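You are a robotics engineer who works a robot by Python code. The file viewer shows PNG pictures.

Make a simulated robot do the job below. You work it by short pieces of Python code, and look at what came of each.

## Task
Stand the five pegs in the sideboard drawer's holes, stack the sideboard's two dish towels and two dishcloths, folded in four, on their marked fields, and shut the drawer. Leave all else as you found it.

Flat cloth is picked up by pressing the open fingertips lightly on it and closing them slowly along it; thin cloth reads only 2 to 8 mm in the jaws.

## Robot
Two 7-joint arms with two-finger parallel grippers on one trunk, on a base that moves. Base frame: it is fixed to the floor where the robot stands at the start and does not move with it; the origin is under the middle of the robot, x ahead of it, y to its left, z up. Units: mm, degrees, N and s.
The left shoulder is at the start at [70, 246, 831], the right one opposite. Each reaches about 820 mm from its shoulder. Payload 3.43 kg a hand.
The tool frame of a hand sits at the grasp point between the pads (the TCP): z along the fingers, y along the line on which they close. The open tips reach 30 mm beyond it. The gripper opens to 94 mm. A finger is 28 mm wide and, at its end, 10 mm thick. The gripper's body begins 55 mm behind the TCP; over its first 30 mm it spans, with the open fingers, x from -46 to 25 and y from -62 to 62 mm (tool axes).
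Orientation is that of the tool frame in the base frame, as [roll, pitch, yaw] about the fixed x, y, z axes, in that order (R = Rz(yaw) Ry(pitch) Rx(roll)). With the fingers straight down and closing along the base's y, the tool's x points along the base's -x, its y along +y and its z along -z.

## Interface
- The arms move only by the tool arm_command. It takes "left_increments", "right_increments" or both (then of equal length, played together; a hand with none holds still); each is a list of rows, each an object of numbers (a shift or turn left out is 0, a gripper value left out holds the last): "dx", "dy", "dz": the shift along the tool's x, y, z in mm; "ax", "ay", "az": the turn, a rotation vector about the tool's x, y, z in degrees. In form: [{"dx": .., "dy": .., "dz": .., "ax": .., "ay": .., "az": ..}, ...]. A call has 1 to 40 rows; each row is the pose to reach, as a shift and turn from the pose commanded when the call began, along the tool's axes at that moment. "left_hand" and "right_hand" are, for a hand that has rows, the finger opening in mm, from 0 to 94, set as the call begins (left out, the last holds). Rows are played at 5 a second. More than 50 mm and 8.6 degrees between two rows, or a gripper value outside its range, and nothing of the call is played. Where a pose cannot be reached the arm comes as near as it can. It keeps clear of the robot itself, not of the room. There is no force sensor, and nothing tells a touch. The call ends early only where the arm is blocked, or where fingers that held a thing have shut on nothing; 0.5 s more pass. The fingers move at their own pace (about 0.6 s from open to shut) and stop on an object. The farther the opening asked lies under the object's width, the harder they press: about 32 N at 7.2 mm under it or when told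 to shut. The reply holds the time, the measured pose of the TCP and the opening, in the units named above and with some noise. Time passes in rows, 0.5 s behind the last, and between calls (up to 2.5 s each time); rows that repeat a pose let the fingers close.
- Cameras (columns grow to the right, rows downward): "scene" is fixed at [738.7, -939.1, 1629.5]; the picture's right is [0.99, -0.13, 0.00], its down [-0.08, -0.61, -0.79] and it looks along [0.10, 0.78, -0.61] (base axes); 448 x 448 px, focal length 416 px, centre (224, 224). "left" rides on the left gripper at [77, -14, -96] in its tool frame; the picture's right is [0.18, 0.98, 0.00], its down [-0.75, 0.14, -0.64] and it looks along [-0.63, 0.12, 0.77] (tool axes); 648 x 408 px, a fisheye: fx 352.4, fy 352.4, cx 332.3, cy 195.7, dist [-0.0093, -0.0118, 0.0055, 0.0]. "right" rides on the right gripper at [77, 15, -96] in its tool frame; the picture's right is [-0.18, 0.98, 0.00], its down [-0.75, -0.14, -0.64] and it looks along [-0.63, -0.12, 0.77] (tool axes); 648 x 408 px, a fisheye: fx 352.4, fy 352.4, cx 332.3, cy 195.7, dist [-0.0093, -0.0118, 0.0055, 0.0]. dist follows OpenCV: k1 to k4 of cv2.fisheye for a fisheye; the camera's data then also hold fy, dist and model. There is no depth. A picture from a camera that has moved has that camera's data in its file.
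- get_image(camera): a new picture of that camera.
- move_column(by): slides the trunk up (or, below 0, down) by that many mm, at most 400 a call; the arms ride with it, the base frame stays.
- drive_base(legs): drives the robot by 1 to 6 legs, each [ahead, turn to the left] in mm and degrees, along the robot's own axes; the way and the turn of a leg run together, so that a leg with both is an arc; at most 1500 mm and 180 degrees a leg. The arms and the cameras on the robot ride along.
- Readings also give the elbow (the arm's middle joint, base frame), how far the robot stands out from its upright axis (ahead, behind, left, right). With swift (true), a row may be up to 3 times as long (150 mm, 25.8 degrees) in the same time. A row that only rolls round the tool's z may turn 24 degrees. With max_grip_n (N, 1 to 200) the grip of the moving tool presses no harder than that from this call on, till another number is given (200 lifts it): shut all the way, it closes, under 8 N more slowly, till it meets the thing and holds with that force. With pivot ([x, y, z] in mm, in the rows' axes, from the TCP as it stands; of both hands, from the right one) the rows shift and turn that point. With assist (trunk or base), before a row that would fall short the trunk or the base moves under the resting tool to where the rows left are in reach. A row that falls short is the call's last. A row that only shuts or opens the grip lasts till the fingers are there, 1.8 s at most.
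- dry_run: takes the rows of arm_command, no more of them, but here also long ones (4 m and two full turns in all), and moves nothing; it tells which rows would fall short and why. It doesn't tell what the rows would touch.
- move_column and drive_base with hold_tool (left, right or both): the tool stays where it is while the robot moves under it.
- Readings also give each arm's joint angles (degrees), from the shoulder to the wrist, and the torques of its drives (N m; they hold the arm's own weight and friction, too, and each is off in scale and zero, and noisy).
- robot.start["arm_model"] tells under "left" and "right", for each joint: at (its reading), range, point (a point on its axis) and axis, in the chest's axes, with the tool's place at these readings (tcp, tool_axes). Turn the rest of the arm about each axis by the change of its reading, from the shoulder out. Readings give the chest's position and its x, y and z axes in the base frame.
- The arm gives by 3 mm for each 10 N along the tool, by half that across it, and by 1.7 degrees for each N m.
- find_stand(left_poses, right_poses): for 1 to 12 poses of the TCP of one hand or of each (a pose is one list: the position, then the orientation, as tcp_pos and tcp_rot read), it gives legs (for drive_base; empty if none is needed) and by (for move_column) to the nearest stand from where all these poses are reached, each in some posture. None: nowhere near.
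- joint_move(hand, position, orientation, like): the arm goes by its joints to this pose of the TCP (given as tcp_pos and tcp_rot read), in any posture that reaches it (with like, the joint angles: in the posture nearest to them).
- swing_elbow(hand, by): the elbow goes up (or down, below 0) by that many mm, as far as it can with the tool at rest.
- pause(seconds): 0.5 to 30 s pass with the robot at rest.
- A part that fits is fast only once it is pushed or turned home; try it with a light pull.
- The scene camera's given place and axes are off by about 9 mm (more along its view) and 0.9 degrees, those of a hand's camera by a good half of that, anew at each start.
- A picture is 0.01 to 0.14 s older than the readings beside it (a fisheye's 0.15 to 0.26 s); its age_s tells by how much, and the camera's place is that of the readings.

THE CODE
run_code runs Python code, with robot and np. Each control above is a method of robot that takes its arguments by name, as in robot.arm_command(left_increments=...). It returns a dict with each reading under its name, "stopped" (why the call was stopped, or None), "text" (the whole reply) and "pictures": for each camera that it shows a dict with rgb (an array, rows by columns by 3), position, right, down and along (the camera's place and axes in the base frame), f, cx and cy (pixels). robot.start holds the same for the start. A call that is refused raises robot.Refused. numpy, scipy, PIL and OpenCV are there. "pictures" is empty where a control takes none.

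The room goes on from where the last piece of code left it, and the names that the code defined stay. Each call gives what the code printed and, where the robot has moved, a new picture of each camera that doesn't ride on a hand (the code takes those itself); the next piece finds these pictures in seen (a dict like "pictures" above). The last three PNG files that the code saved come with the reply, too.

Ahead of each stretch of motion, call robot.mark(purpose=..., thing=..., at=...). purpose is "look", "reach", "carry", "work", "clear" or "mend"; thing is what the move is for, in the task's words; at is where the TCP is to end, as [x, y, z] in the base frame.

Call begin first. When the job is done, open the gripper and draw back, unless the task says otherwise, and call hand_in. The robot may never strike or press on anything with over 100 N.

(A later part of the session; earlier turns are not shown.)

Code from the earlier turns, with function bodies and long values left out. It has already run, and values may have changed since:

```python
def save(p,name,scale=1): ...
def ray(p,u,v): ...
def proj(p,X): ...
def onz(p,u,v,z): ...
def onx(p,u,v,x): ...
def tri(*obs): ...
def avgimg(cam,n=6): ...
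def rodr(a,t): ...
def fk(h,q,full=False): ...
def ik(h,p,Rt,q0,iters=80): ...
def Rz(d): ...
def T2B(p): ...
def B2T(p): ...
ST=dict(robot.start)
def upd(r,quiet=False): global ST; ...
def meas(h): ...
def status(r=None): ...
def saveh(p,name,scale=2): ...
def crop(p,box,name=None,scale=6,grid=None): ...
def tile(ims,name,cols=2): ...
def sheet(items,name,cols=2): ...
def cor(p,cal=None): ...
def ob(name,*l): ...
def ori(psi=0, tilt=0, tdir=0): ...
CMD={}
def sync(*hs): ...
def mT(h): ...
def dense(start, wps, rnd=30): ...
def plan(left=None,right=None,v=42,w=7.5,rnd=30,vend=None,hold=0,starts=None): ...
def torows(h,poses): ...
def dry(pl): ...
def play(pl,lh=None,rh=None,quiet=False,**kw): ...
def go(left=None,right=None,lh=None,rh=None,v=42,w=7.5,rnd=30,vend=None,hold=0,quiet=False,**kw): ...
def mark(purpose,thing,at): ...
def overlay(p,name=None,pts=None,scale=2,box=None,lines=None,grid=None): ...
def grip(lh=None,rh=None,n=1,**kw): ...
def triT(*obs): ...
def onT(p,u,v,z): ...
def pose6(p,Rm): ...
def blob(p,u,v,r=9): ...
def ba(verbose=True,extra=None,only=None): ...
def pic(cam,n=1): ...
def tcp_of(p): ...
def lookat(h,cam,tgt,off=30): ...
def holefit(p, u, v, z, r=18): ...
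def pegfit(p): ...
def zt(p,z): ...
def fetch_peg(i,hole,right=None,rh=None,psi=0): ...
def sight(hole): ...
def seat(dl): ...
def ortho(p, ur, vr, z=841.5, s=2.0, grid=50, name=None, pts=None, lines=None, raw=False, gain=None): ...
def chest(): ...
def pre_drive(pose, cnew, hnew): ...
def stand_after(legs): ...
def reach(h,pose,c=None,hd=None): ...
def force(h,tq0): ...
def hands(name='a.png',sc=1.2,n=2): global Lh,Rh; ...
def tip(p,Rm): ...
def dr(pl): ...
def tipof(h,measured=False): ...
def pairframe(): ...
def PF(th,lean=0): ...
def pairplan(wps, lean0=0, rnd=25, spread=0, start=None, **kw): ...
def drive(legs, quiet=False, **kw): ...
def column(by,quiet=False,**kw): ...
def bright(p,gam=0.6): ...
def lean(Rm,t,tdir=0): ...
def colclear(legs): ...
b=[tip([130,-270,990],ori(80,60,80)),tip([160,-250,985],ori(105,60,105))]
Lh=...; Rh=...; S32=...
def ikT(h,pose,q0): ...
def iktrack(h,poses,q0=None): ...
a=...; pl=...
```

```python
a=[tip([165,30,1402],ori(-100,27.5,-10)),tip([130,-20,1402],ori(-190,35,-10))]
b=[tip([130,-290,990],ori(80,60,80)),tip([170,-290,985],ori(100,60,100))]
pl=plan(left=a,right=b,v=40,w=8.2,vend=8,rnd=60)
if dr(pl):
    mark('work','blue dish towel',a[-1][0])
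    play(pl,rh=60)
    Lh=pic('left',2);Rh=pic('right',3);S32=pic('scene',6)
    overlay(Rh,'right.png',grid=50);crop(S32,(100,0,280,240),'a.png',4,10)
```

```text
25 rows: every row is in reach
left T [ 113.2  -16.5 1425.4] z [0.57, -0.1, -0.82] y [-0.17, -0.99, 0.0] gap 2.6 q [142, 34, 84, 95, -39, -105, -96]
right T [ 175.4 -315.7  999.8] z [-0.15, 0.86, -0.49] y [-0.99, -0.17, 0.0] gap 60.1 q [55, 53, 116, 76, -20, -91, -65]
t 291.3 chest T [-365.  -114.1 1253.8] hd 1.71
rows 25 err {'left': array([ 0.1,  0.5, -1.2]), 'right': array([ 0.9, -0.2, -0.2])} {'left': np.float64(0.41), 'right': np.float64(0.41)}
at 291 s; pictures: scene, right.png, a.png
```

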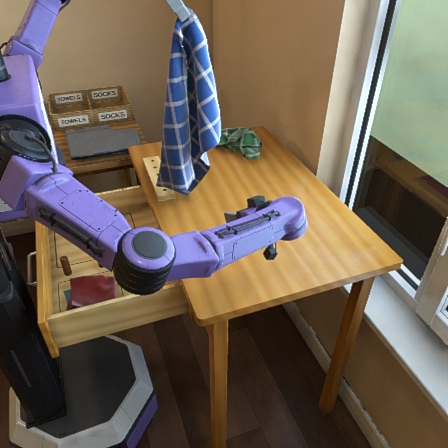

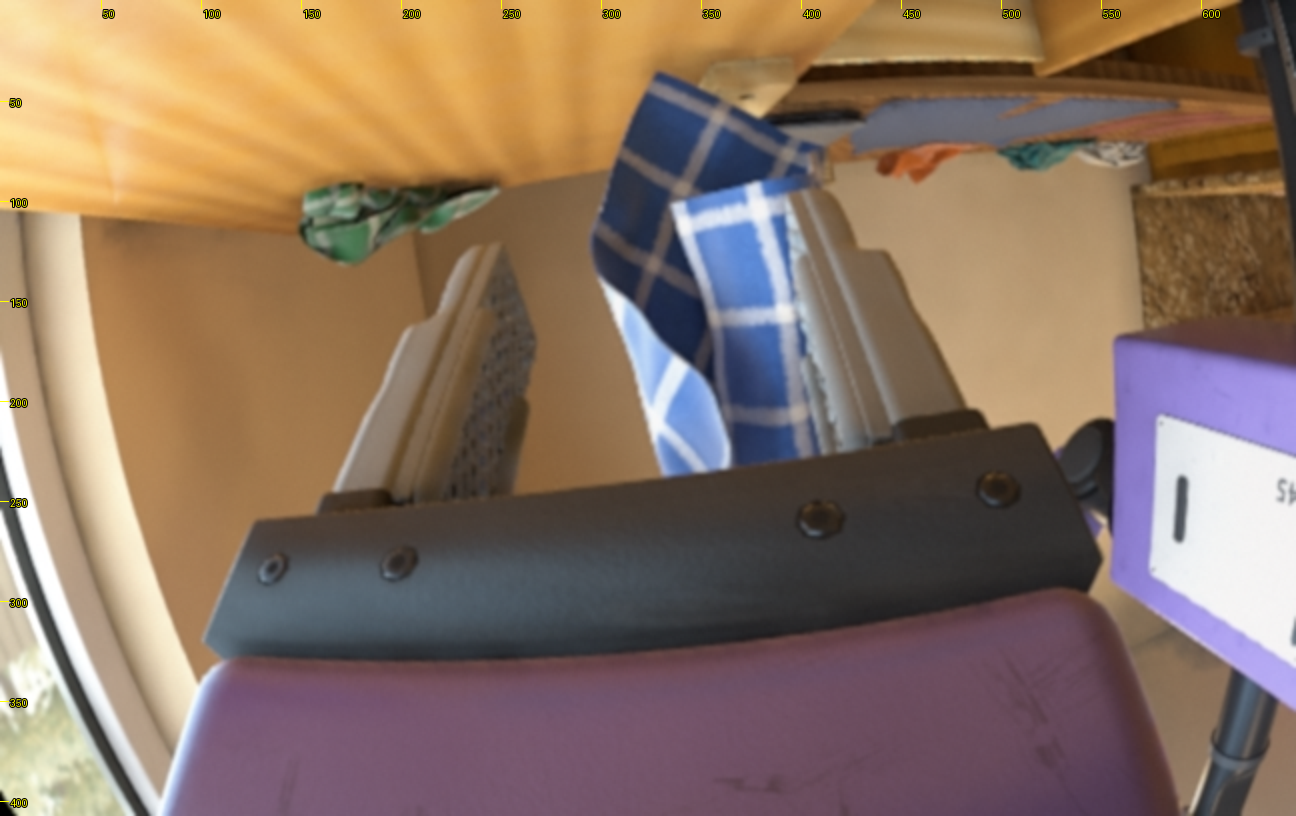

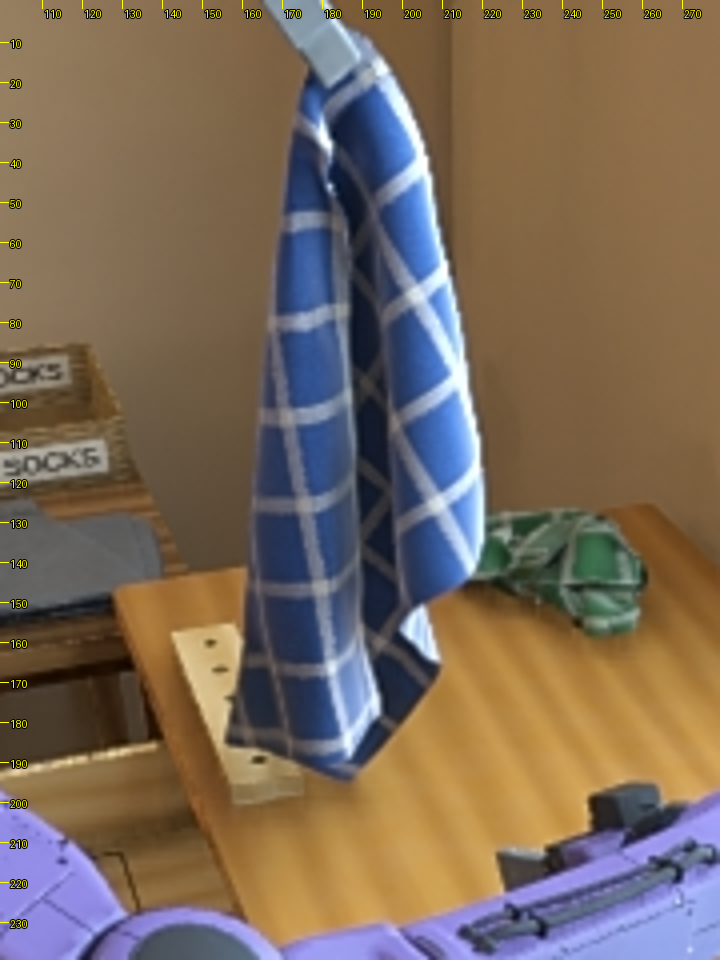

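```python
import inspect
hands('a.png',1.2,2)
S33=pic('scene',3)
crop(S33,(120,60,260,220),'b.png',6,grid=10)
crop(Rh,(260,0,440,160),'c.png',5,grid=10)
status()
print(triT((Rh,335,101),(S33,194.5,176)))
```

```text
left T [ 113.2  -16.5 1425.4] z [0.57, -0.1, -0.82] y [-0.17, -0.99, 0.0] gap 2.6 q [142, 34, 84, 95, -39, -105, -96]
right T [ 175.4 -315.7  999.8] z [-0.15, 0.86, -0.49] y [-0.99, -0.17, 0.0] gap 60.1 q [55, 53, 116, 76, -20, -91, -65]
t 291.3 chest T [-365.  -114.1 1253.8] hd 1.71
(array([136.1, -14.6, 944.2]), [1.2, 1.2])
at 294 s; pictures: a.png, b.png, c.png
```

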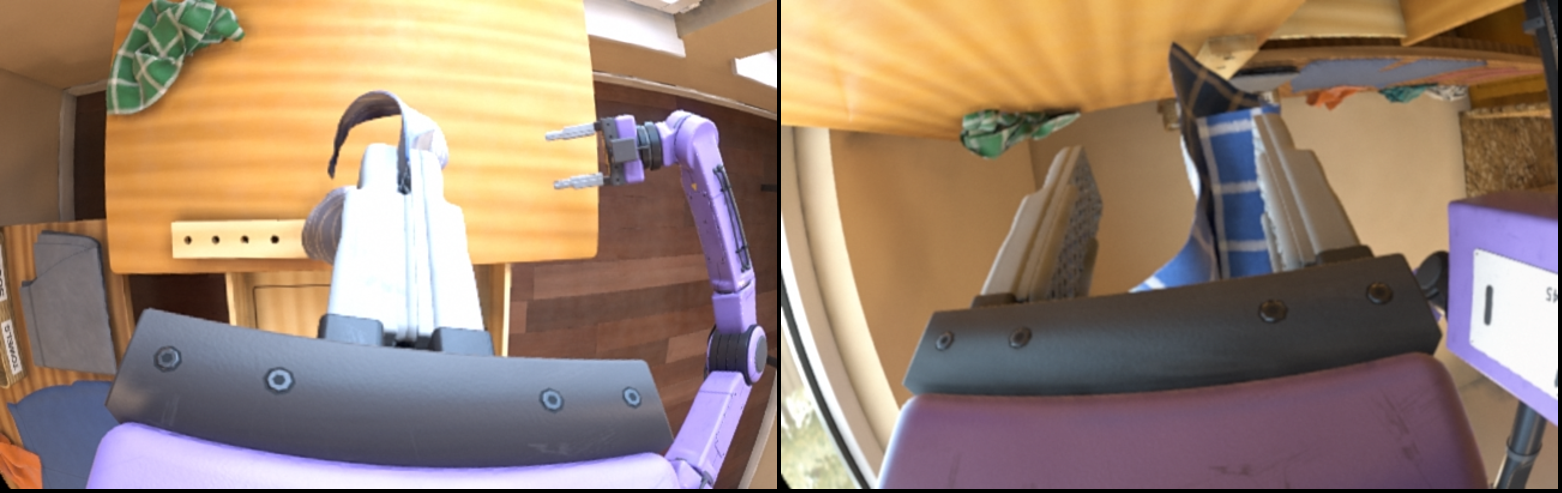

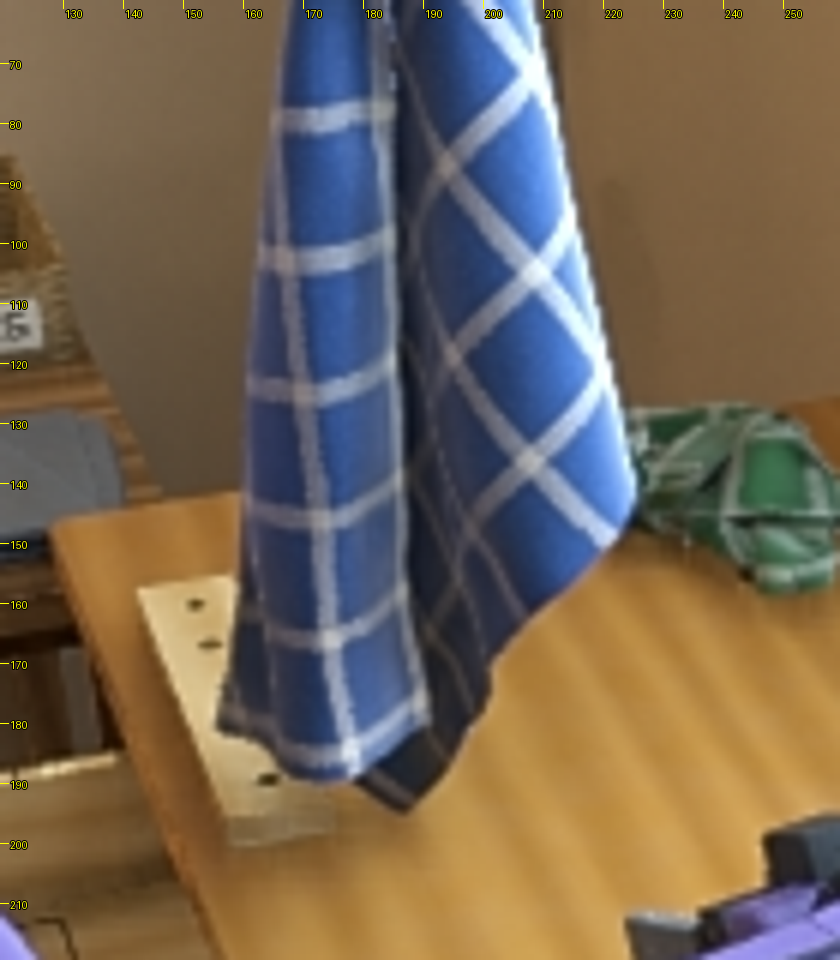

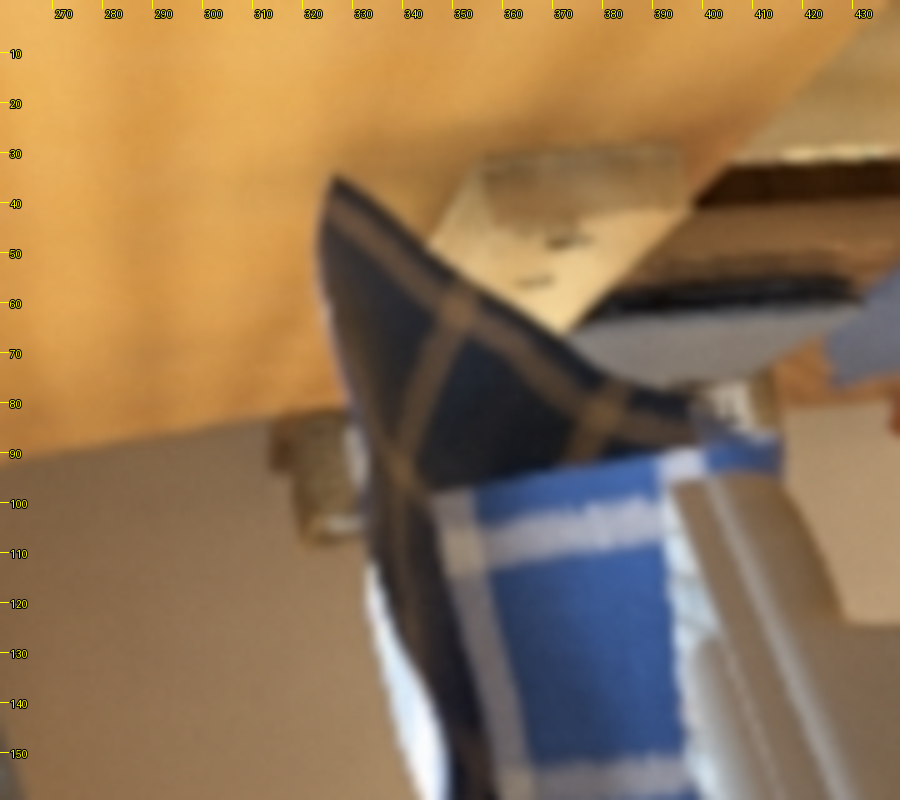

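```python
print('K2',triT((Rh,345.5,97.5),(S33,191,180)))
print('s1',triT((Rh,397,102),(S33,177.5,185)))
print('e',triT((Rh,360,155),(S33,186,160)))
Rh2=pic('right',1);S34=pic('scene',1);Rh3=pic('right',1)
tile([crop(Rh2,(280,20,440,200),None,4,grid=10),crop(S34,(130,90,260,220),None,5.5,grid=10),crop(Rh3,(280,20,440,200),None,4,grid=10)],'a.png',cols=3)
```

```text
K2 (array([122.4, -27.1, 941.7]), [1.0, 1.0])
s1 (array([ 70.4, -64.3, 957.7]), [1.6, 1.6])
e (array([ 113.5,  -21.9, 1012.3]), [3.2, 3.2])
at 297 s; pictures: none, as the robot has not moved
```

View /a.png

```text
The path /a.png does not exist. Please provide a valid path.
```

```python
im=tile([crop(Rh2,(280,20,440,200),None,4,grid=10),crop(S34,(130,90,260,220),None,5.5,grid=10),crop(Rh3,(280,20,440,200),None,4,grid=10)],'d.png',cols=3)
import os;print(os.getcwd(),os.listdir('.'))
```

```text
/workdir/runs/start0 ['now.json', '.link', '.new', 'a.png', '.mark', 'c.png', 'scene.png', '.shown', 'd.png', 'printed.txt', 'left.png', 'pics', 'b.png', 'right.png']
at 297 s; pictures: none, as the robot has not moved
```

View /workdir/runs/start0/d.png

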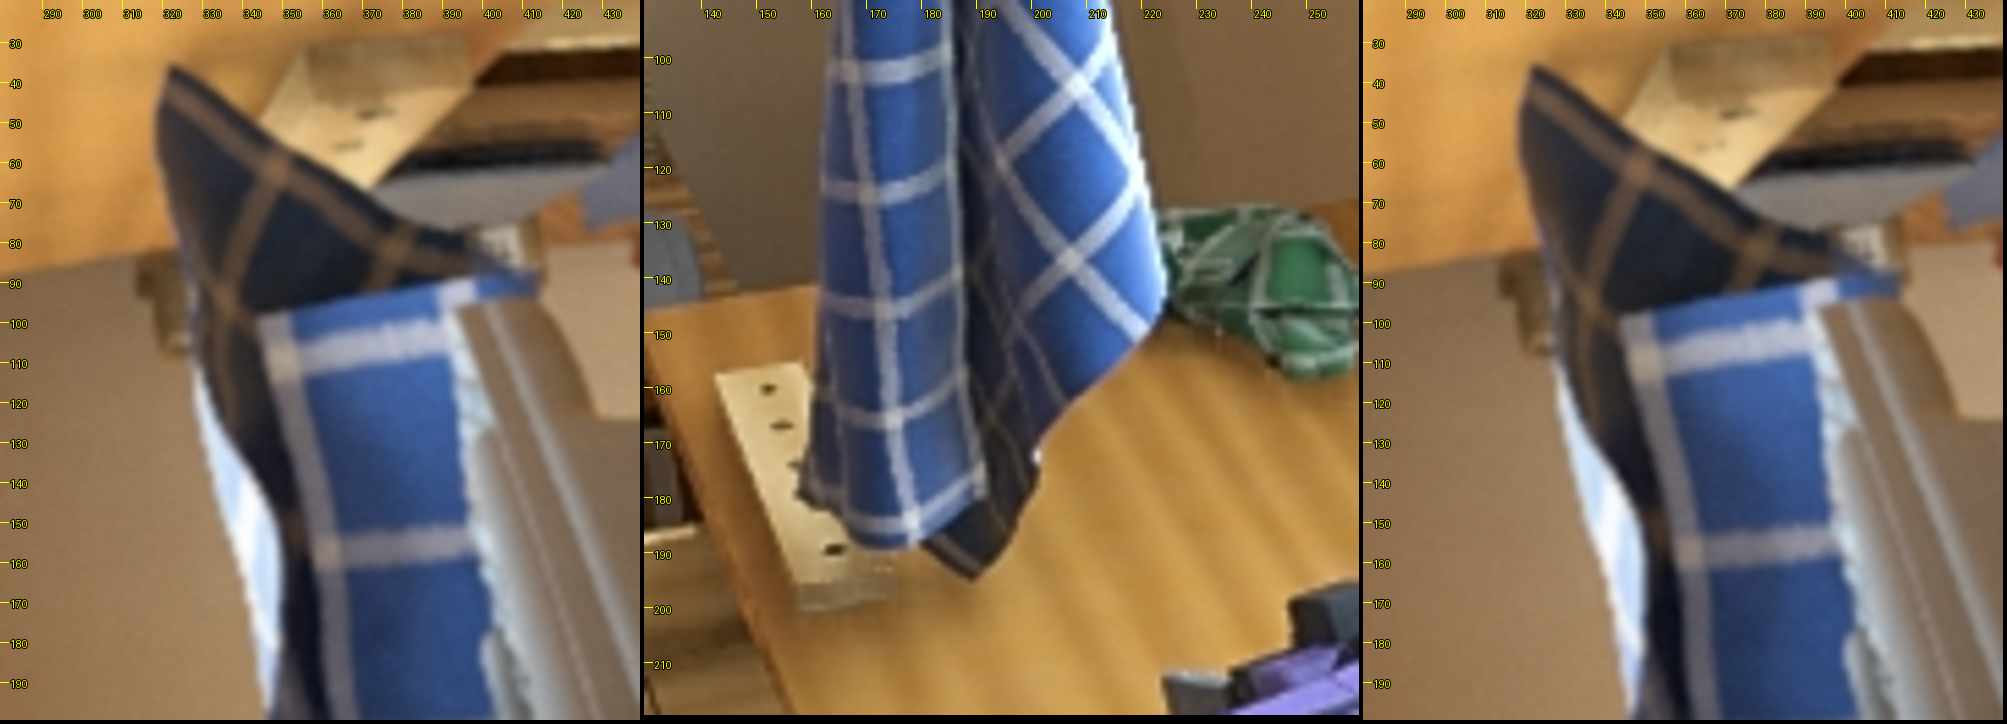

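```python
S34=pic('scene',3);Rh=pic('right',3);Lh=pic('left',3)
print('K2',triT((Rh,343.5,98),(S34,190.5,180)))
print('K2s',triT((Rh,349,108),(S34,190,177)))
print('s1',triT((Rh,395,102),(S34,178,184.5)))
print('K3',triT((Rh,322,35),(S34,187.5,194.5)))
print('fold',triT((Rh,411,89),(S34,157,180)))
for h in('left','right'):
    m=robot.start['arm_model'][h]
    print(h,[j['range'] for j in (m['joints'] if 'joints' in m else m)] if 1 else m)
tile([crop(bright(S34) if False else S34,(130,0,260,220),None,4,grid=10),crop(Lh,(230,50,400,240),None,4.6,grid=10)],'a.png')
```

```text
K2 (array([123.1, -23.2, 940.6]), [2.6, 2.6])
K2s (array([119.9, -28.8, 954.6]), [1.8, 1.8])
s1 (array([ 72.3, -62.1, 957.5]), [1.3, 1.3])
K3 (array([129.6,  54.2, 835.2]), [1.1, 1.1])
fold (array([ 24.9,  17.1, 936.7]), [0.9, 0.9])
Traceback (most recent call last):
  File "code117", line 9, in <module>
    print(h,[j['range'] for j in (m['joints'] if 'joints' in m else m)] if 1 else m)
             ~^^^^^^^^^
TypeError: string indices must be integers, not 'str'
at 299 s; pictures: none, as the robot has not moved
```

```python
m=robot.start['arm_model']['left'];print(type(m),m.keys() if hasattr(m,'keys') else '')
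try:
    print(m['range'])
except Exception as e: print(m)
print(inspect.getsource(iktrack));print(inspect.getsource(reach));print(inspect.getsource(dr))
RL=CMD['left'][1];pL=tipof('left');print(pL)
for a in(-45,-60,-75,-90):
    for p in([130,-20,1415],[130,-60,1415],[90,-60,1415]):
        pl=plan(left=[tip(p,Rz(a)@RL)]);print(a,p,dr(pl))
```

```text
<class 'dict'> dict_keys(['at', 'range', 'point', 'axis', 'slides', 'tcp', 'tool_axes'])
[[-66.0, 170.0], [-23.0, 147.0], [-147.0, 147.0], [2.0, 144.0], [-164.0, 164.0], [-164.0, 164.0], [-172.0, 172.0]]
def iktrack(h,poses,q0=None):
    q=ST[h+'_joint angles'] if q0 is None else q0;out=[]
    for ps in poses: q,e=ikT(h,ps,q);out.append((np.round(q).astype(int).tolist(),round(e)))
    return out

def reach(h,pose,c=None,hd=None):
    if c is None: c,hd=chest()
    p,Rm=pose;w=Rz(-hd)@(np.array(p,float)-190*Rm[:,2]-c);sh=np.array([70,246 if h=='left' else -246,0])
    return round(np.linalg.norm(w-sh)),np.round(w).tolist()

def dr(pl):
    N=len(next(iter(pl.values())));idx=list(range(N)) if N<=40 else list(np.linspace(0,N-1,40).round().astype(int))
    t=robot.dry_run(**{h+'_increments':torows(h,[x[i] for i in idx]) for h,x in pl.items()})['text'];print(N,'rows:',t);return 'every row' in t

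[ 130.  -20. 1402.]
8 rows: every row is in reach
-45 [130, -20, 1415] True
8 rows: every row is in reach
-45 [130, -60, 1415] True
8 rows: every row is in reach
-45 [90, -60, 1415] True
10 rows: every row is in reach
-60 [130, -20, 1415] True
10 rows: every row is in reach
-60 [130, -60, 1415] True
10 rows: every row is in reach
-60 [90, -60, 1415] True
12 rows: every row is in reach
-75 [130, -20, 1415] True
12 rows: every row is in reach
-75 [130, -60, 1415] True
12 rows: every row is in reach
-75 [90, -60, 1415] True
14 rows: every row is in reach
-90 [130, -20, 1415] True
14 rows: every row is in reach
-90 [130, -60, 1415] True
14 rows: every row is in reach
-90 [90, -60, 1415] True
at 299 s; pictures: scene
```

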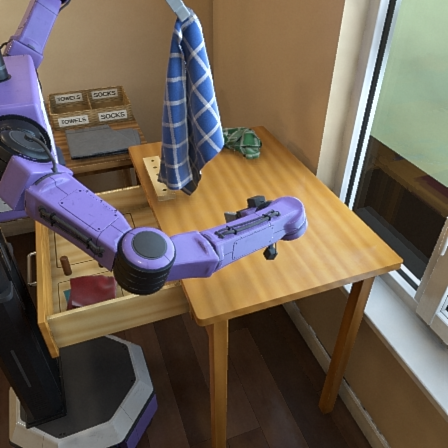

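```python
mark('reach','blue towel corner',(125,-60,975))
sync('right')
pl=plan(left=[tip([130,-20,1415],Rz(-90)@RL)],right=[tip([150,-200,985],ori(100,75,100))],w=6,vend=8,hold=2)
if dr(pl):
    play(pl)
    hands('a.png',1.2,2);S35=pic('scene',3)
    crop(S35,(120,60,260,220),'b.png',6,grid=10)
```

```text
20 rows: every row is in reach
left T [ 133.4   -3.  1438.5] z [-0.1, -0.57, -0.82] y [-0.98, 0.18, -0.01] gap 2.6 q [115, 26, 113, 61, -1, -138, -173]
right T [ 155.  -228.   992.4] z [-0.17, 0.95, -0.27] y [-0.98, -0.18, -0.0] gap 60.1 q [47, 46, 119, 79, -16, -82, -72]
t 303.3 chest T [-365.  -114.2 1253.2] hd 1.71
rows 20 err {'left': array([ 0.5,  0.1, -1.1]), 'right': array([-0.1,  0.5, -0.4])} {'left': np.float64(0.47), 'right': np.float64(0.54)}
at 304 s; pictures: scene, a.png, b.png
```

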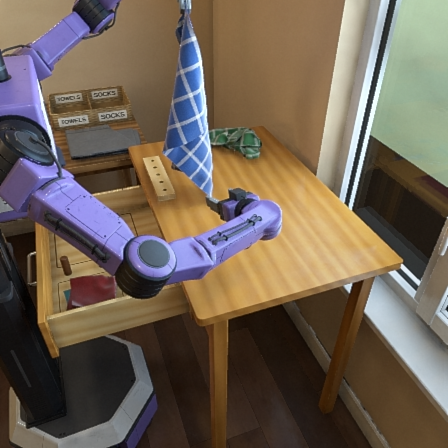

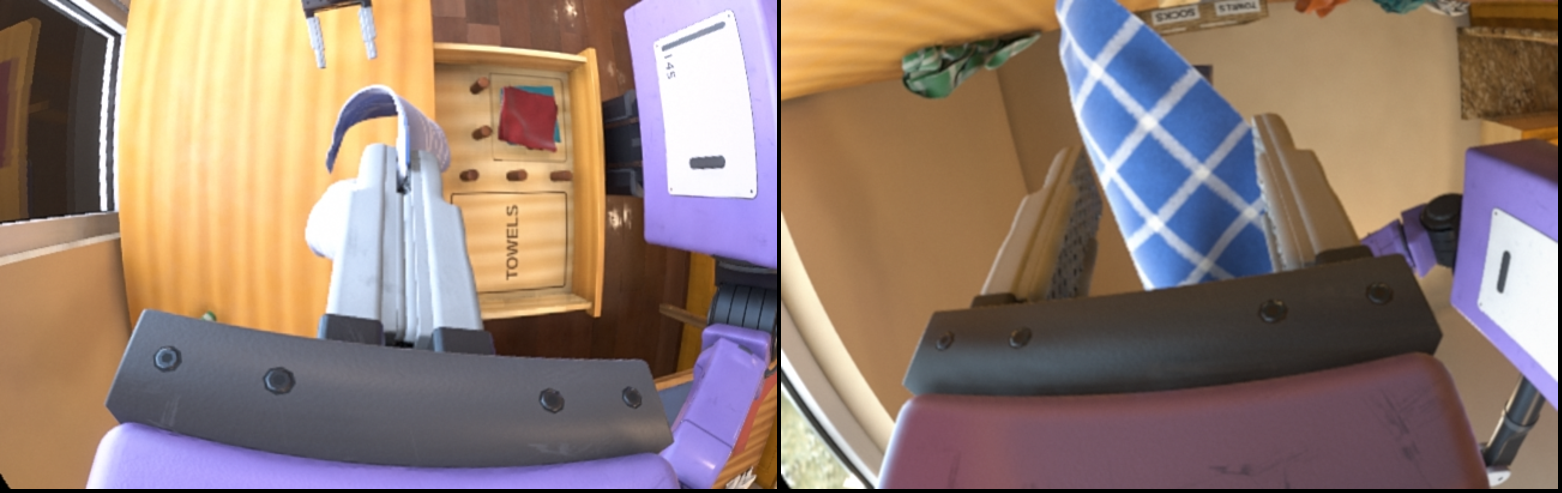

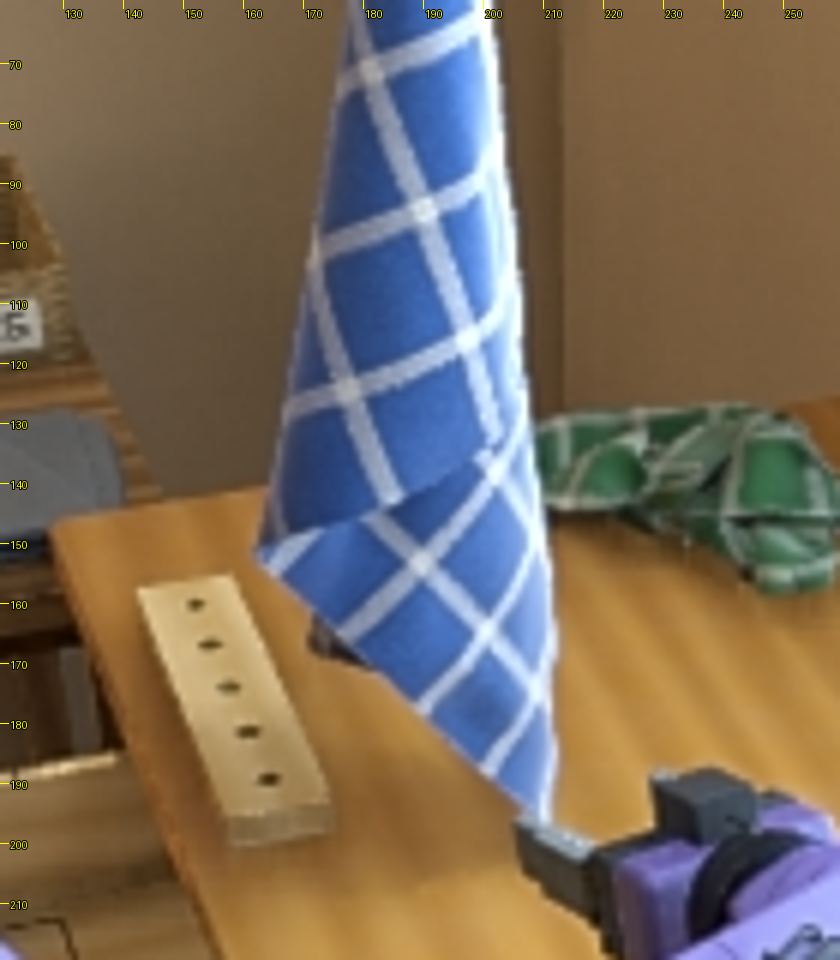

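```python
Rh=pic('right',2);Lh=pic('left',2);S36=pic('scene',3)
pts={'K2?':(123,-13,955),'s1':(88,38,970),'K3':(204,-20,855)}
overlay(Rh,'a.png',pts,scale=3,box=(150,0,550,260),grid=20)
overlay(S36,'b.png',pts,scale=6,box=(120,60,260,220),grid=10)
```

```text
at 305 s; pictures: a.png, b.png
```

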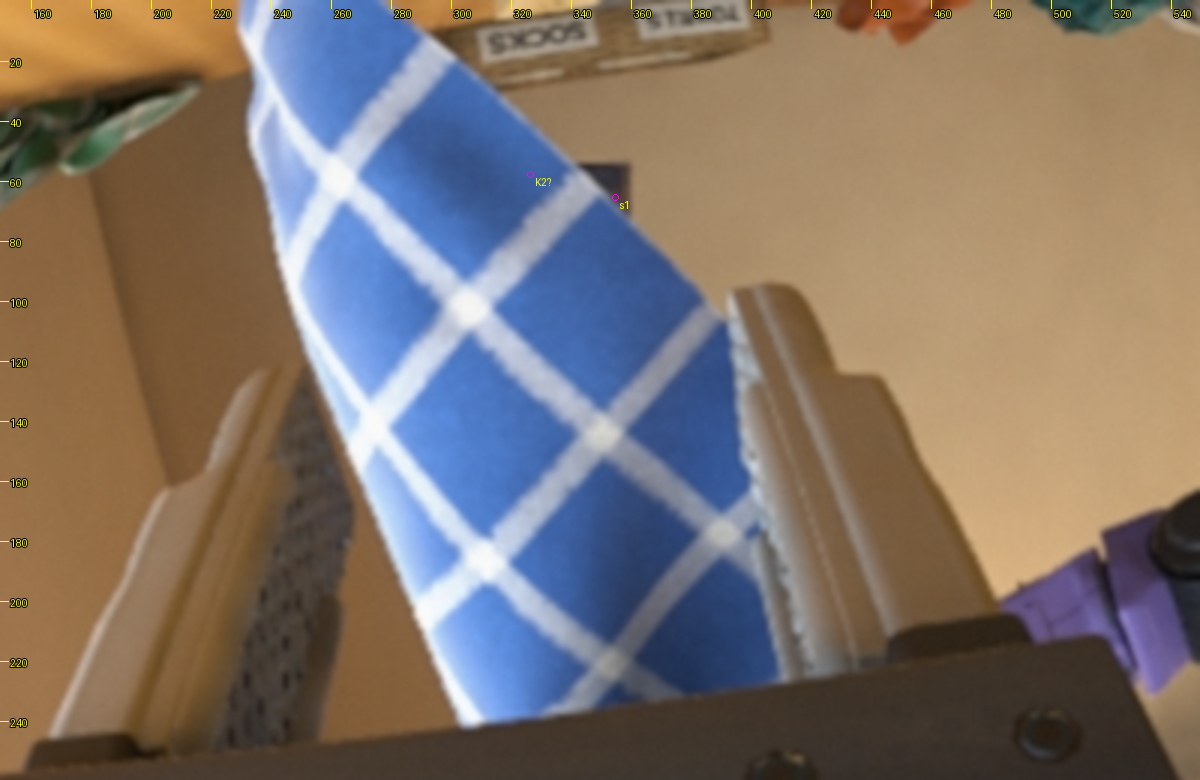

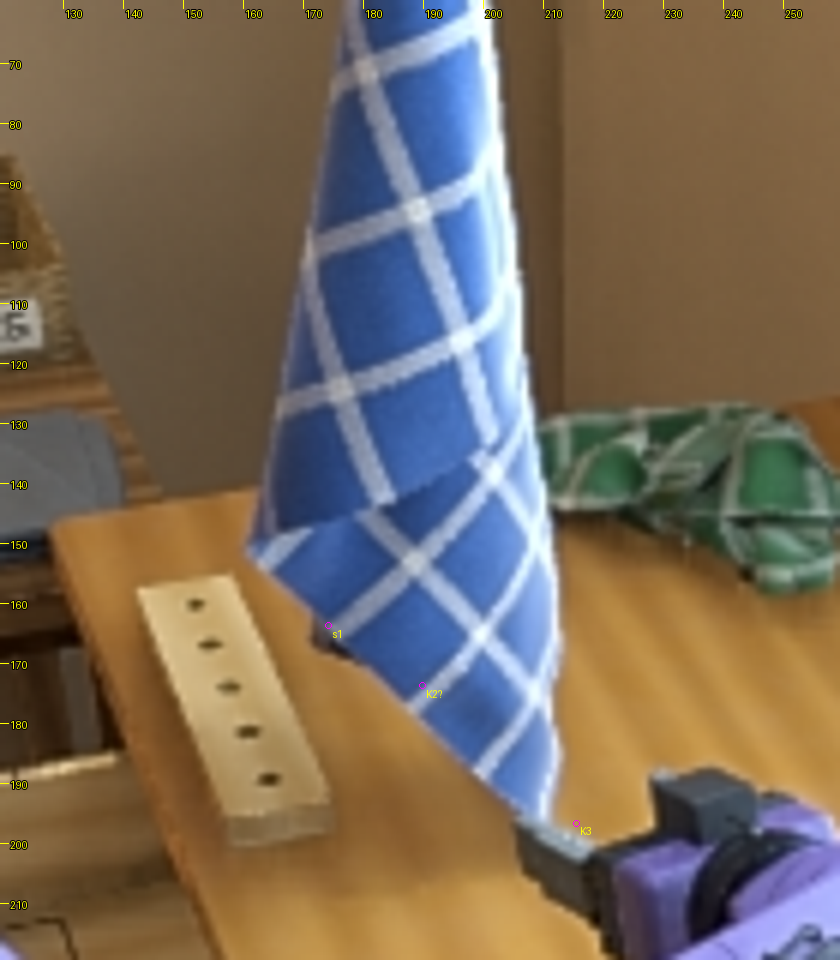

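```python
for n,a,b in[('e2',(295,17),(188.5,178)),('e3',(343,60),(175,166)),('e4',(386,104),(164,155)),('x1',(263,59),(199.5,165)),('x2',(306,102),(188.5,153)),('x3',(275,141),(209,149)),('x4',(312,186),(201.5,138))]:
    print(n,triT((Rh,*a),(S36,*b)))
for n,a,b in[('e2',(295,17),(199,188.5)),('e3',(343,60),(188.5,178)),('e4',(386,104),(175,166)),('x1',(263,59),(208,175)),('x2',(306,102),(199.5,165)),('x3',(350,144),(188.5,153)),('x4',(354,220),(201.5,138))]:
    print(n,triT((Rh,*a),(S36,*b)))
print('back',triT((Rh,359,55),(S36,171,167)))
```

```text
e2 (array([138.5,  52.9, 901.3]), [3.9, 3.9])
e3 (array([ 94.9,  45.1, 960. ]), [4.5, 4.5])
e4 (array([  58.8,   25.7, 1015.6]), [4.1, 4.1])
x1 (array([180.8,  54.6, 941.4]), [5.7, 5.7])
x2 (array([142.8,  42.4, 998.9]), [6.2, 6.2])
x3 (array([ 188.2,   -8.6, 1026.4]), [0.3, 0.3])
x4 (array([ 160.9,  -24.9, 1075.4]), [0.2, 0.2])
e2 (array([144.5, -37.8, 912.3]), [1.6, 1.6])
e3 (array([111.2, -40.3, 958.7]), [0.8, 0.8])
e4 (array([  75.4,  -33.8, 1005.3]), [2.7, 2.7])
x1 (array([180.3, -20.9, 943.8]), [1.0, 1.0])
x2 (array([150.1, -31.5, 991. ]), [0.6, 0.6])
x3 (array([ 117.2,  -32.8, 1038.4]), [0.4, 0.4])
x4 (array([ 137.7,  -75.7, 1099. ]), [7.6, 7.6])
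back (array([ 78.9,  43. , 958.7]), [1.6, 1.6])
at 305 s; pictures: none, as the robot has not moved
```

```python
overlay(Lh,'a.png',None,scale=6,box=(240,50,400,220),grid=10)
overlay(S36,'b.png',None,scale=7,box=(150,0,230,160),grid=10)
print(triT((Lh,275,143),(S36,199,135)))
```

```text
(array([ 160.2,  -39.2, 1092.6]), [10.6, 10.6])
at 305 s; pictures: a.png, b.png
```

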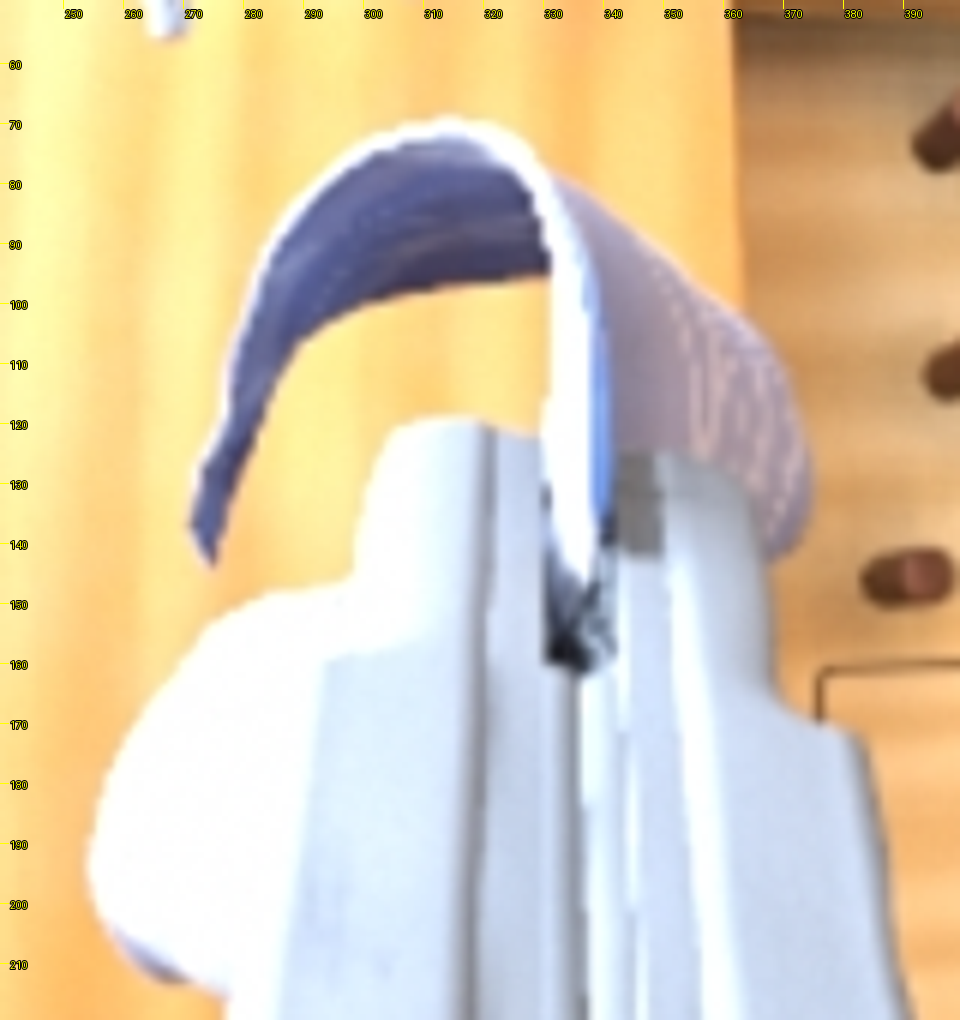

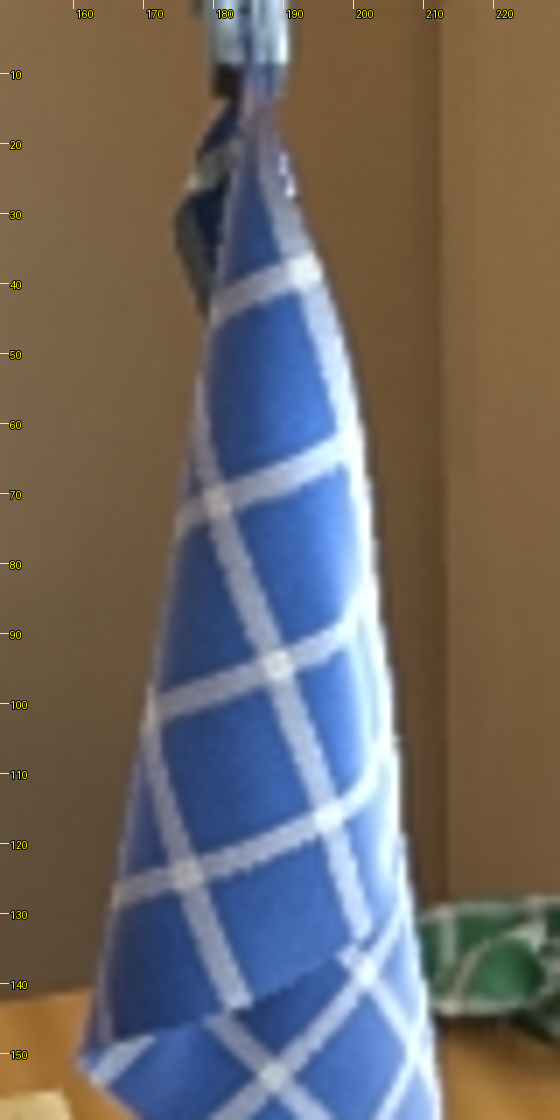

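```python
for s in[(208,127),(207,124),(206,121),(208,122)]:
    print(s,triT((Lh,273,143),(S36,*s)),triT((Lh,269.5,137),(S36,*s)))
for l in[(287,106),(295,101),(305,98),(283,115)]:
    print(l,triT((Lh,*l),(S36,200.5,134)))
for l in[(330,95),(320,96)]:
    print(l,triT((Lh,*l),(S36,183,142)))
print(triT((Lh,369,142),(S36,161,151)))
crop(bright(S36) if 0 else S36,(185,80,225,160),'a.png',12,grid=5)
```

```text
(208, 127) (array([ 173.8,  -41.4, 1114.7]), [2.1, 2.1]) (array([ 174.9,  -48.1, 1117.8]), [1.0, 1.0])
(207, 124) (array([ 172.3,  -40.6, 1123.8]), [1.1, 1.1]) (array([ 173.4,  -47.2, 1126.8]), [1.9, 1.9])
(206, 121) (array([ 170.8,  -39.8, 1132.8]), [0.1, 0.1]) (array([ 171.9,  -46.3, 1135.7]), [2.8, 2.8])
(208, 122) (array([ 173.6,  -40.7, 1129.5]), [2.8, 2.8]) (array([ 174.6,  -47.2, 1132.4]), [0.2, 0.2])
(287, 106) (array([ 146.5,  -85.3, 1118.3]), [6.7, 6.7])
(295, 101) (array([ 140.3,  -91.9, 1121.8]), [2.6, 2.6])
(305, 98) (array([ 133. ,  -96.5, 1124.7]), [2.9, 2.9])
(283, 115) (array([ 150.9,  -74.4, 1112.7]), [7.7, 7.7])
(330, 95) (array([  91.3, -100.3, 1110. ]), [6.1, 6.1])
(320, 96) (array([  98.3,  -98. , 1108. ]), [12.2, 12.2])
(array([  36.1,  -41.5, 1063.5]), [1.5, 1.5])
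at 305 s; pictures: a.png
```

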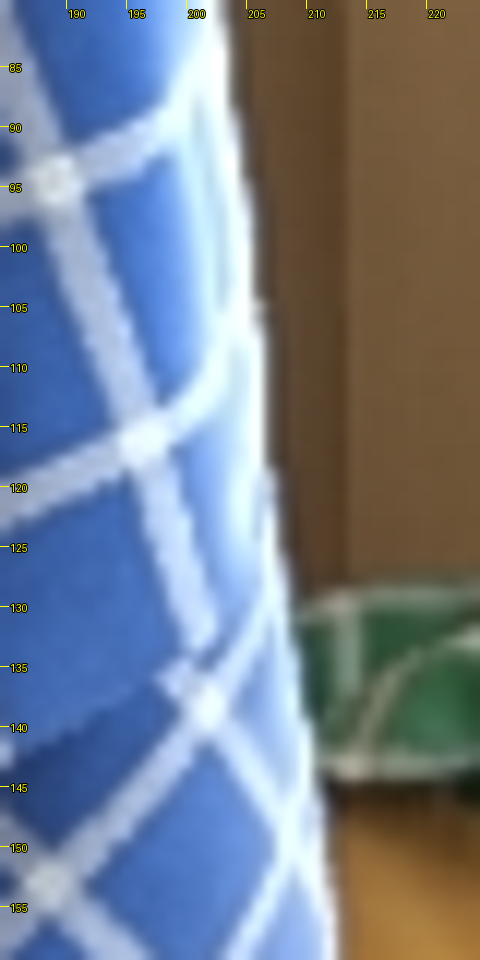

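```python
cur=np.array([(333,140),(333,120),(333,100),(331,88),(327,77),(320,71),(311,70),(302,73),(293,80),(286,89),(281,100),(277,113),(275,125),(270,134),(273,143)],float)
from scipy.interpolate import interp1d
cs=interp1d(np.arange(len(cur)),cur,axis=0)(np.linspace(0,len(cur)-1,141))
for s in[(188,20),(194,37),(198,50),(201,62),(202.5,75),(203.5,88),(205,100),(205.5,110),(206,121)]:
    res=[(triT((Lh,*c),(S36,*s))) for c in cs];e=np.array([r[1][0] for r in res])
    ii=[i for i in range(len(e)) if e[i]<1.5 and (i==0 or e[i]<=e[i-1]) and (i==len(e)-1 or e[i]<=e[i+1])]
    print(s,[(cs[i].round().tolist(),res[i][0].round().tolist()) for i in ii] or ('best',cs[e.argmin()],res[e.argmin()]))
crop(S33,(160,0,240,160),'a.png',7,grid=10)
crop(S36,(165,0,205,50),'b.png',16,grid=5)
```

```text
(188, 20) [([329.0, 82.0], [128.0, -53.0, 1400.0]), ([329.0, 81.0], [128.0, -53.0, 1400.0])]
(194, 37) [([306.0, 72.0], [137.0, -67.0, 1364.0])]
(198, 50) [([292.0, 81.0], [145.0, -69.0, 1334.0]), ([292.0, 82.0], [146.0, -68.0, 1334.0]), ([285.0, 91.0], [149.0, -62.0, 1332.0]), ([273.0, 143.0], [158.0, -29.0, 1323.0])]
(201, 62) [([286.0, 90.0], [151.0, -69.0, 1305.0]), ([284.0, 93.0], [152.0, -67.0, 1304.0]), ([282.0, 97.0], [153.0, -65.0, 1303.0]), ([281.0, 100.0], [154.0, -62.0, 1303.0]), ([281.0, 101.0], [154.0, -61.0, 1302.0]), ([280.0, 103.0], [155.0, -60.0, 1302.0]), ([280.0, 104.0], [155.0, -59.0, 1302.0]), ([279.0, 105.0], [155.0, -58.0, 1302.0]), ([279.0, 108.0], [156.0, -57.0, 1301.0]), ([278.0, 109.0], [156.0, -56.0, 1301.0]), ([278.0, 110.0], [157.0, -55.0, 1300.0]), ([277.0, 112.0], [157.0, -54.0, 1300.0]), ([277.0, 113.0], [157.0, -53.0, 1300.0]), ([277.0, 114.0], [157.0, -52.0, 1300.0]), ([276.0, 117.0], [158.0, -50.0, 1299.0]), ([276.0, 118.0], [158.0, -49.0, 1299.0]),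 ([276.0, 120.0], [159.0, -48.0, 1298.0]), ([275.0, 123.0], [159.0, -46.0, 1298.0]), ([272.0, 130.0], [161.0, -41.0, 1296.0]), ([271.0, 136.0], [163.0, -36.0, 1295.0]), ([271.0, 137.0], [163.0, -36.0, 1294.0])]
(202.5, 75) [([284.0, 92.0], [153.0, -74.0, 1274.0]), ([282.0, 97.0], [154.0, -70.0, 1273.0]), ([281.0, 100.0], [155.0, -68.0, 1272.0]), ([281.0, 101.0], [156.0, -67.0, 1271.0]), ([280.0, 103.0], [156.0, -66.0, 1271.0]), ([279.0, 105.0], [157.0, -64.0, 1270.0]), ([279.0, 106.0], [157.0, -62.0, 1270.0]), ([279.0, 108.0], [157.0, -61.0, 1270.0]), ([278.0, 109.0], [158.0, -60.0, 1269.0]), ([277.0, 112.0], [158.0, -58.0, 1269.0]), ([277.0, 113.0], [159.0, -57.0, 1268.0]), ([277.0, 115.0], [159.0, -55.0, 1268.0]), ([276.0, 118.0], [160.0, -53.0, 1267.0]), ([276.0, 120.0], [160.0, -52.0, 1266.0]), ([275.0, 123.0], [161.0, -50.0, 1266.0]), ([272.0, 130.0], [163.0, -43.0, 1263.0]), ([271.0, 136.0], [165.0, -39.0, 1262.0])]
(203.5, 88) [([284.0, 93.0], [153.0, -79.0, 1242.0]), ([282.0, 97.0], [155.0, -76.0, 1241.0]), ([281.0, 101.0], [156.0, -72.0, 1240.0]), ([280.0, 103.0], [157.0, -71.0, 1239.0]), ([280.0, 104.0], [157.0, -70.0, 1239.0]), ([279.0, 105.0], [157.0, -69.0, 1238.0]), ([279.0, 108.0], [158.0, -66.0, 1237.0]), ([278.0, 109.0], [159.0, -65.0, 1237.0]), ([278.0, 110.0], [159.0, -64.0, 1237.0]), ([277.0, 112.0], [159.0, -63.0, 1236.0]), ([277.0, 114.0], [160.0, -61.0, 1235.0]), ([276.0, 118.0], [161.0, -57.0, 1234.0]), ([276.0, 120.0], [161.0, -55.0, 1233.0]), ([275.0, 123.0], [162.0, -53.0, 1233.0]), ([275.0, 124.0], [162.0, -52.0, 1232.0]), ([274.0, 126.0], [163.0, -50.0, 1231.0]), ([271.0, 138.0], [166.0, -40.0, 1227.0]), ([272.0, 138.0], [166.0, -39.0, 1227.0])]
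(205, 100) [([282.0, 99.0], [157.0, -80.0, 1210.0]), ([281.0, 101.0], [158.0, -77.0, 1209.0]), ([280.0, 103.0], [158.0, -76.0, 1209.0]), ([280.0, 104.0], [158.0, -75.0, 1208.0]), ([279.0, 105.0], [159.0, -74.0, 1208.0]), ([279.0, 108.0], [160.0, -71.0, 1207.0]), ([278.0, 109.0], [160.0, -70.0, 1206.0]), ([278.0, 110.0], [161.0, -69.0, 1206.0]), ([277.0, 112.0], [161.0, -67.0, 1205.0]), ([277.0, 114.0], [162.0, -65.0, 1204.0]), ([276.0, 118.0], [163.0, -62.0, 1203.0]), ([276.0, 119.0], [163.0, -60.0, 1202.0]), ([275.0, 123.0], [164.0, -57.0, 1201.0]), ([274.0, 127.0], [165.0, -53.0, 1199.0]), ([274.0, 128.0], [166.0, -52.0, 1199.0]), ([271.0, 138.0], [169.0, -42.0, 1195.0])]
(205.5, 110) [([286.0, 90.0], [153.0, -93.0, 1189.0]), ([281.0, 101.0], [158.0, -82.0, 1184.0]), ([280.0, 103.0], [158.0, -80.0, 1183.0]), ([280.0, 104.0], [159.0, -79.0, 1182.0]), ([279.0, 106.0], [160.0, -76.0, 1181.0]), ([279.0, 108.0], [160.0, -75.0, 1181.0]), ([278.0, 109.0], [160.0, -74.0, 1180.0]), ([277.0, 112.0], [161.0, -71.0, 1179.0]), ([277.0, 114.0], [162.0, -68.0, 1178.0]), ([276.0, 117.0], [163.0, -66.0, 1177.0]), ([276.0, 120.0], [164.0, -62.0, 1175.0]), ([275.0, 124.0], [165.0, -59.0, 1173.0]), ([275.0, 125.0], [165.0, -57.0, 1173.0]), ([272.0, 140.0], [170.0, -41.0, 1166.0])]
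(206, 121) [([288.0, 86.0], [151.0, -103.0, 1162.0]), ([275.0, 125.0], [166.0, -60.0, 1142.0]), ([273.0, 143.0], [171.0, -40.0, 1133.0])]
at 305 s; pictures: a.png, b.png
```

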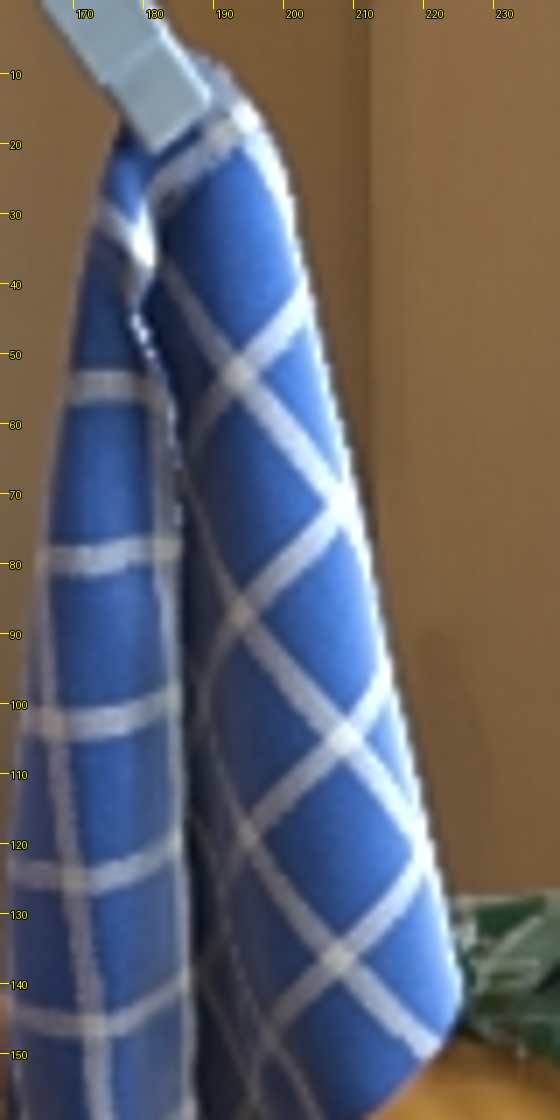

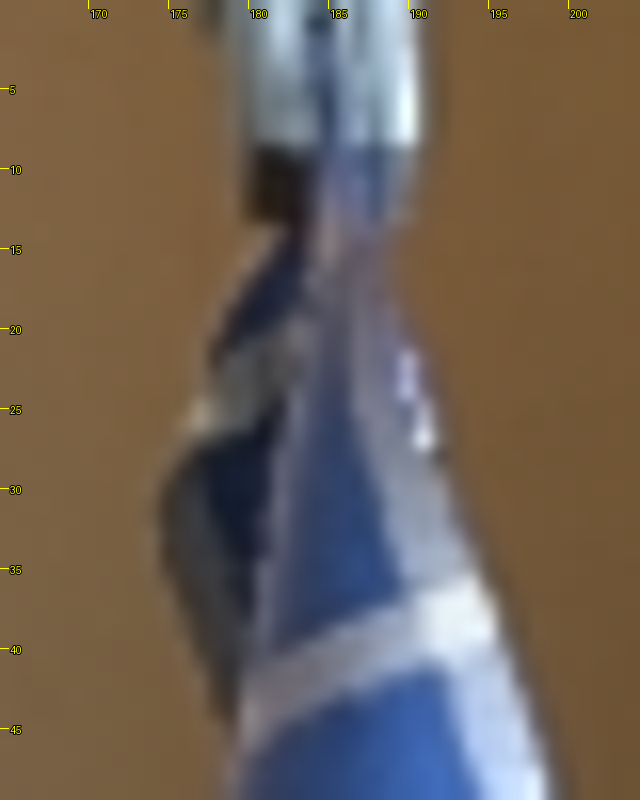

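```python
RL=CMD['left'][1];p0=tipof('left');p1=np.array([25,60,1425.])
Dl=245
wl=[tip(p0+(p1-p0)*k/7,Rz(Dl*k/7)@RL) for k in range(1,8)]
RG=ori(85,80,85)
wr=[tip([100,-190,1080],ori(95,77,95)),tip([-35,-75,1205],RG)]
pl=plan(left=wl,right=wr,w=7.5,rnd=0,vend=8,hold=2)
dr(pl)
print(iktrack('left',pl['left'][::4]));print(iktrack('right',pl['right'][::4]))
g=p1+Rz(Dl)@np.array([22,-53,-250.]);print(g)
dr(plan(right=wr+[tip(g,RG)]))
```

```text
38 rows: left hand would fall short: row 26, 27, 28, 29, 30, 31, 32, 33, 34, 35, 36, 37, 38 (row 26: joint 6, 7 at its end (1 is at the shoulder); short by 1.0 mm and 143.0 degrees; no clear posture reaches the last pose from here; it does with the base 450.0 mm ahead and 0.0 to the left; it does with the tool turned by [8.0, -26.0, -12.0] degrees about the base axes; with assist the robot looks for a place from which the rows are in reach)
right hand would fall short: row 34, 35, 36, 37, 38 (row 34: joint 4 at its end (1 is at the shoulder); short by 8.0 mm and 1.0 degrees; the last pose is in reach with the trunk moved by -100.0 mm; with assist the robot looks for a place from which the rows are in reach)
[([114, 27, 114, 63, -3, -135, -170], 0), ([117, 38, 112, 83, -21, -117, -151], 0), ([127, 43, 105, 95, -32, -112, -122], 0), ([140, 40, 93, 99, -34, -116, -90], 0), ([153, 31, 79, 96, -26, -125, -59], 0), ([164, 17, 62, 88, -9, -133, -35], 0), ([168, 3, 46, 77, 16, -147, -10], 0), ([168, -10, 25, 67, 47, -162, 15], 12), ([168, -21, 2, 67, 68, -162, 26], 40), ([168, -21, -1, 69, 72, -162, 34], 49)]
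[([47, 47, 119, 80, -16, -81, -72], 0), ([46, 52, 120, 90, -17, -75, -69], 0), ([45, 58, 122, 99, -17, -69, -67], 0), ([45, 62, 123, 108, -19, -63, -65], 0), ([45, 65, 123, 117, -22, -54, -63], 0), ([46, 67, 123, 125, -27, -46, -60], 0), ([49, 69, 122, 132, -34, -37, -54], 0), ([55, 69, 118, 139, -44, -29, -44], 0), ([60, 66, 116, 142, -57, -26, -29], 8), ([57, 63, 120, 142, -62, -28, -21], 14)]
[ -32.3   62.5 1175. ]
13 rows: every row is in reach
at 305 s; pictures: scene
```

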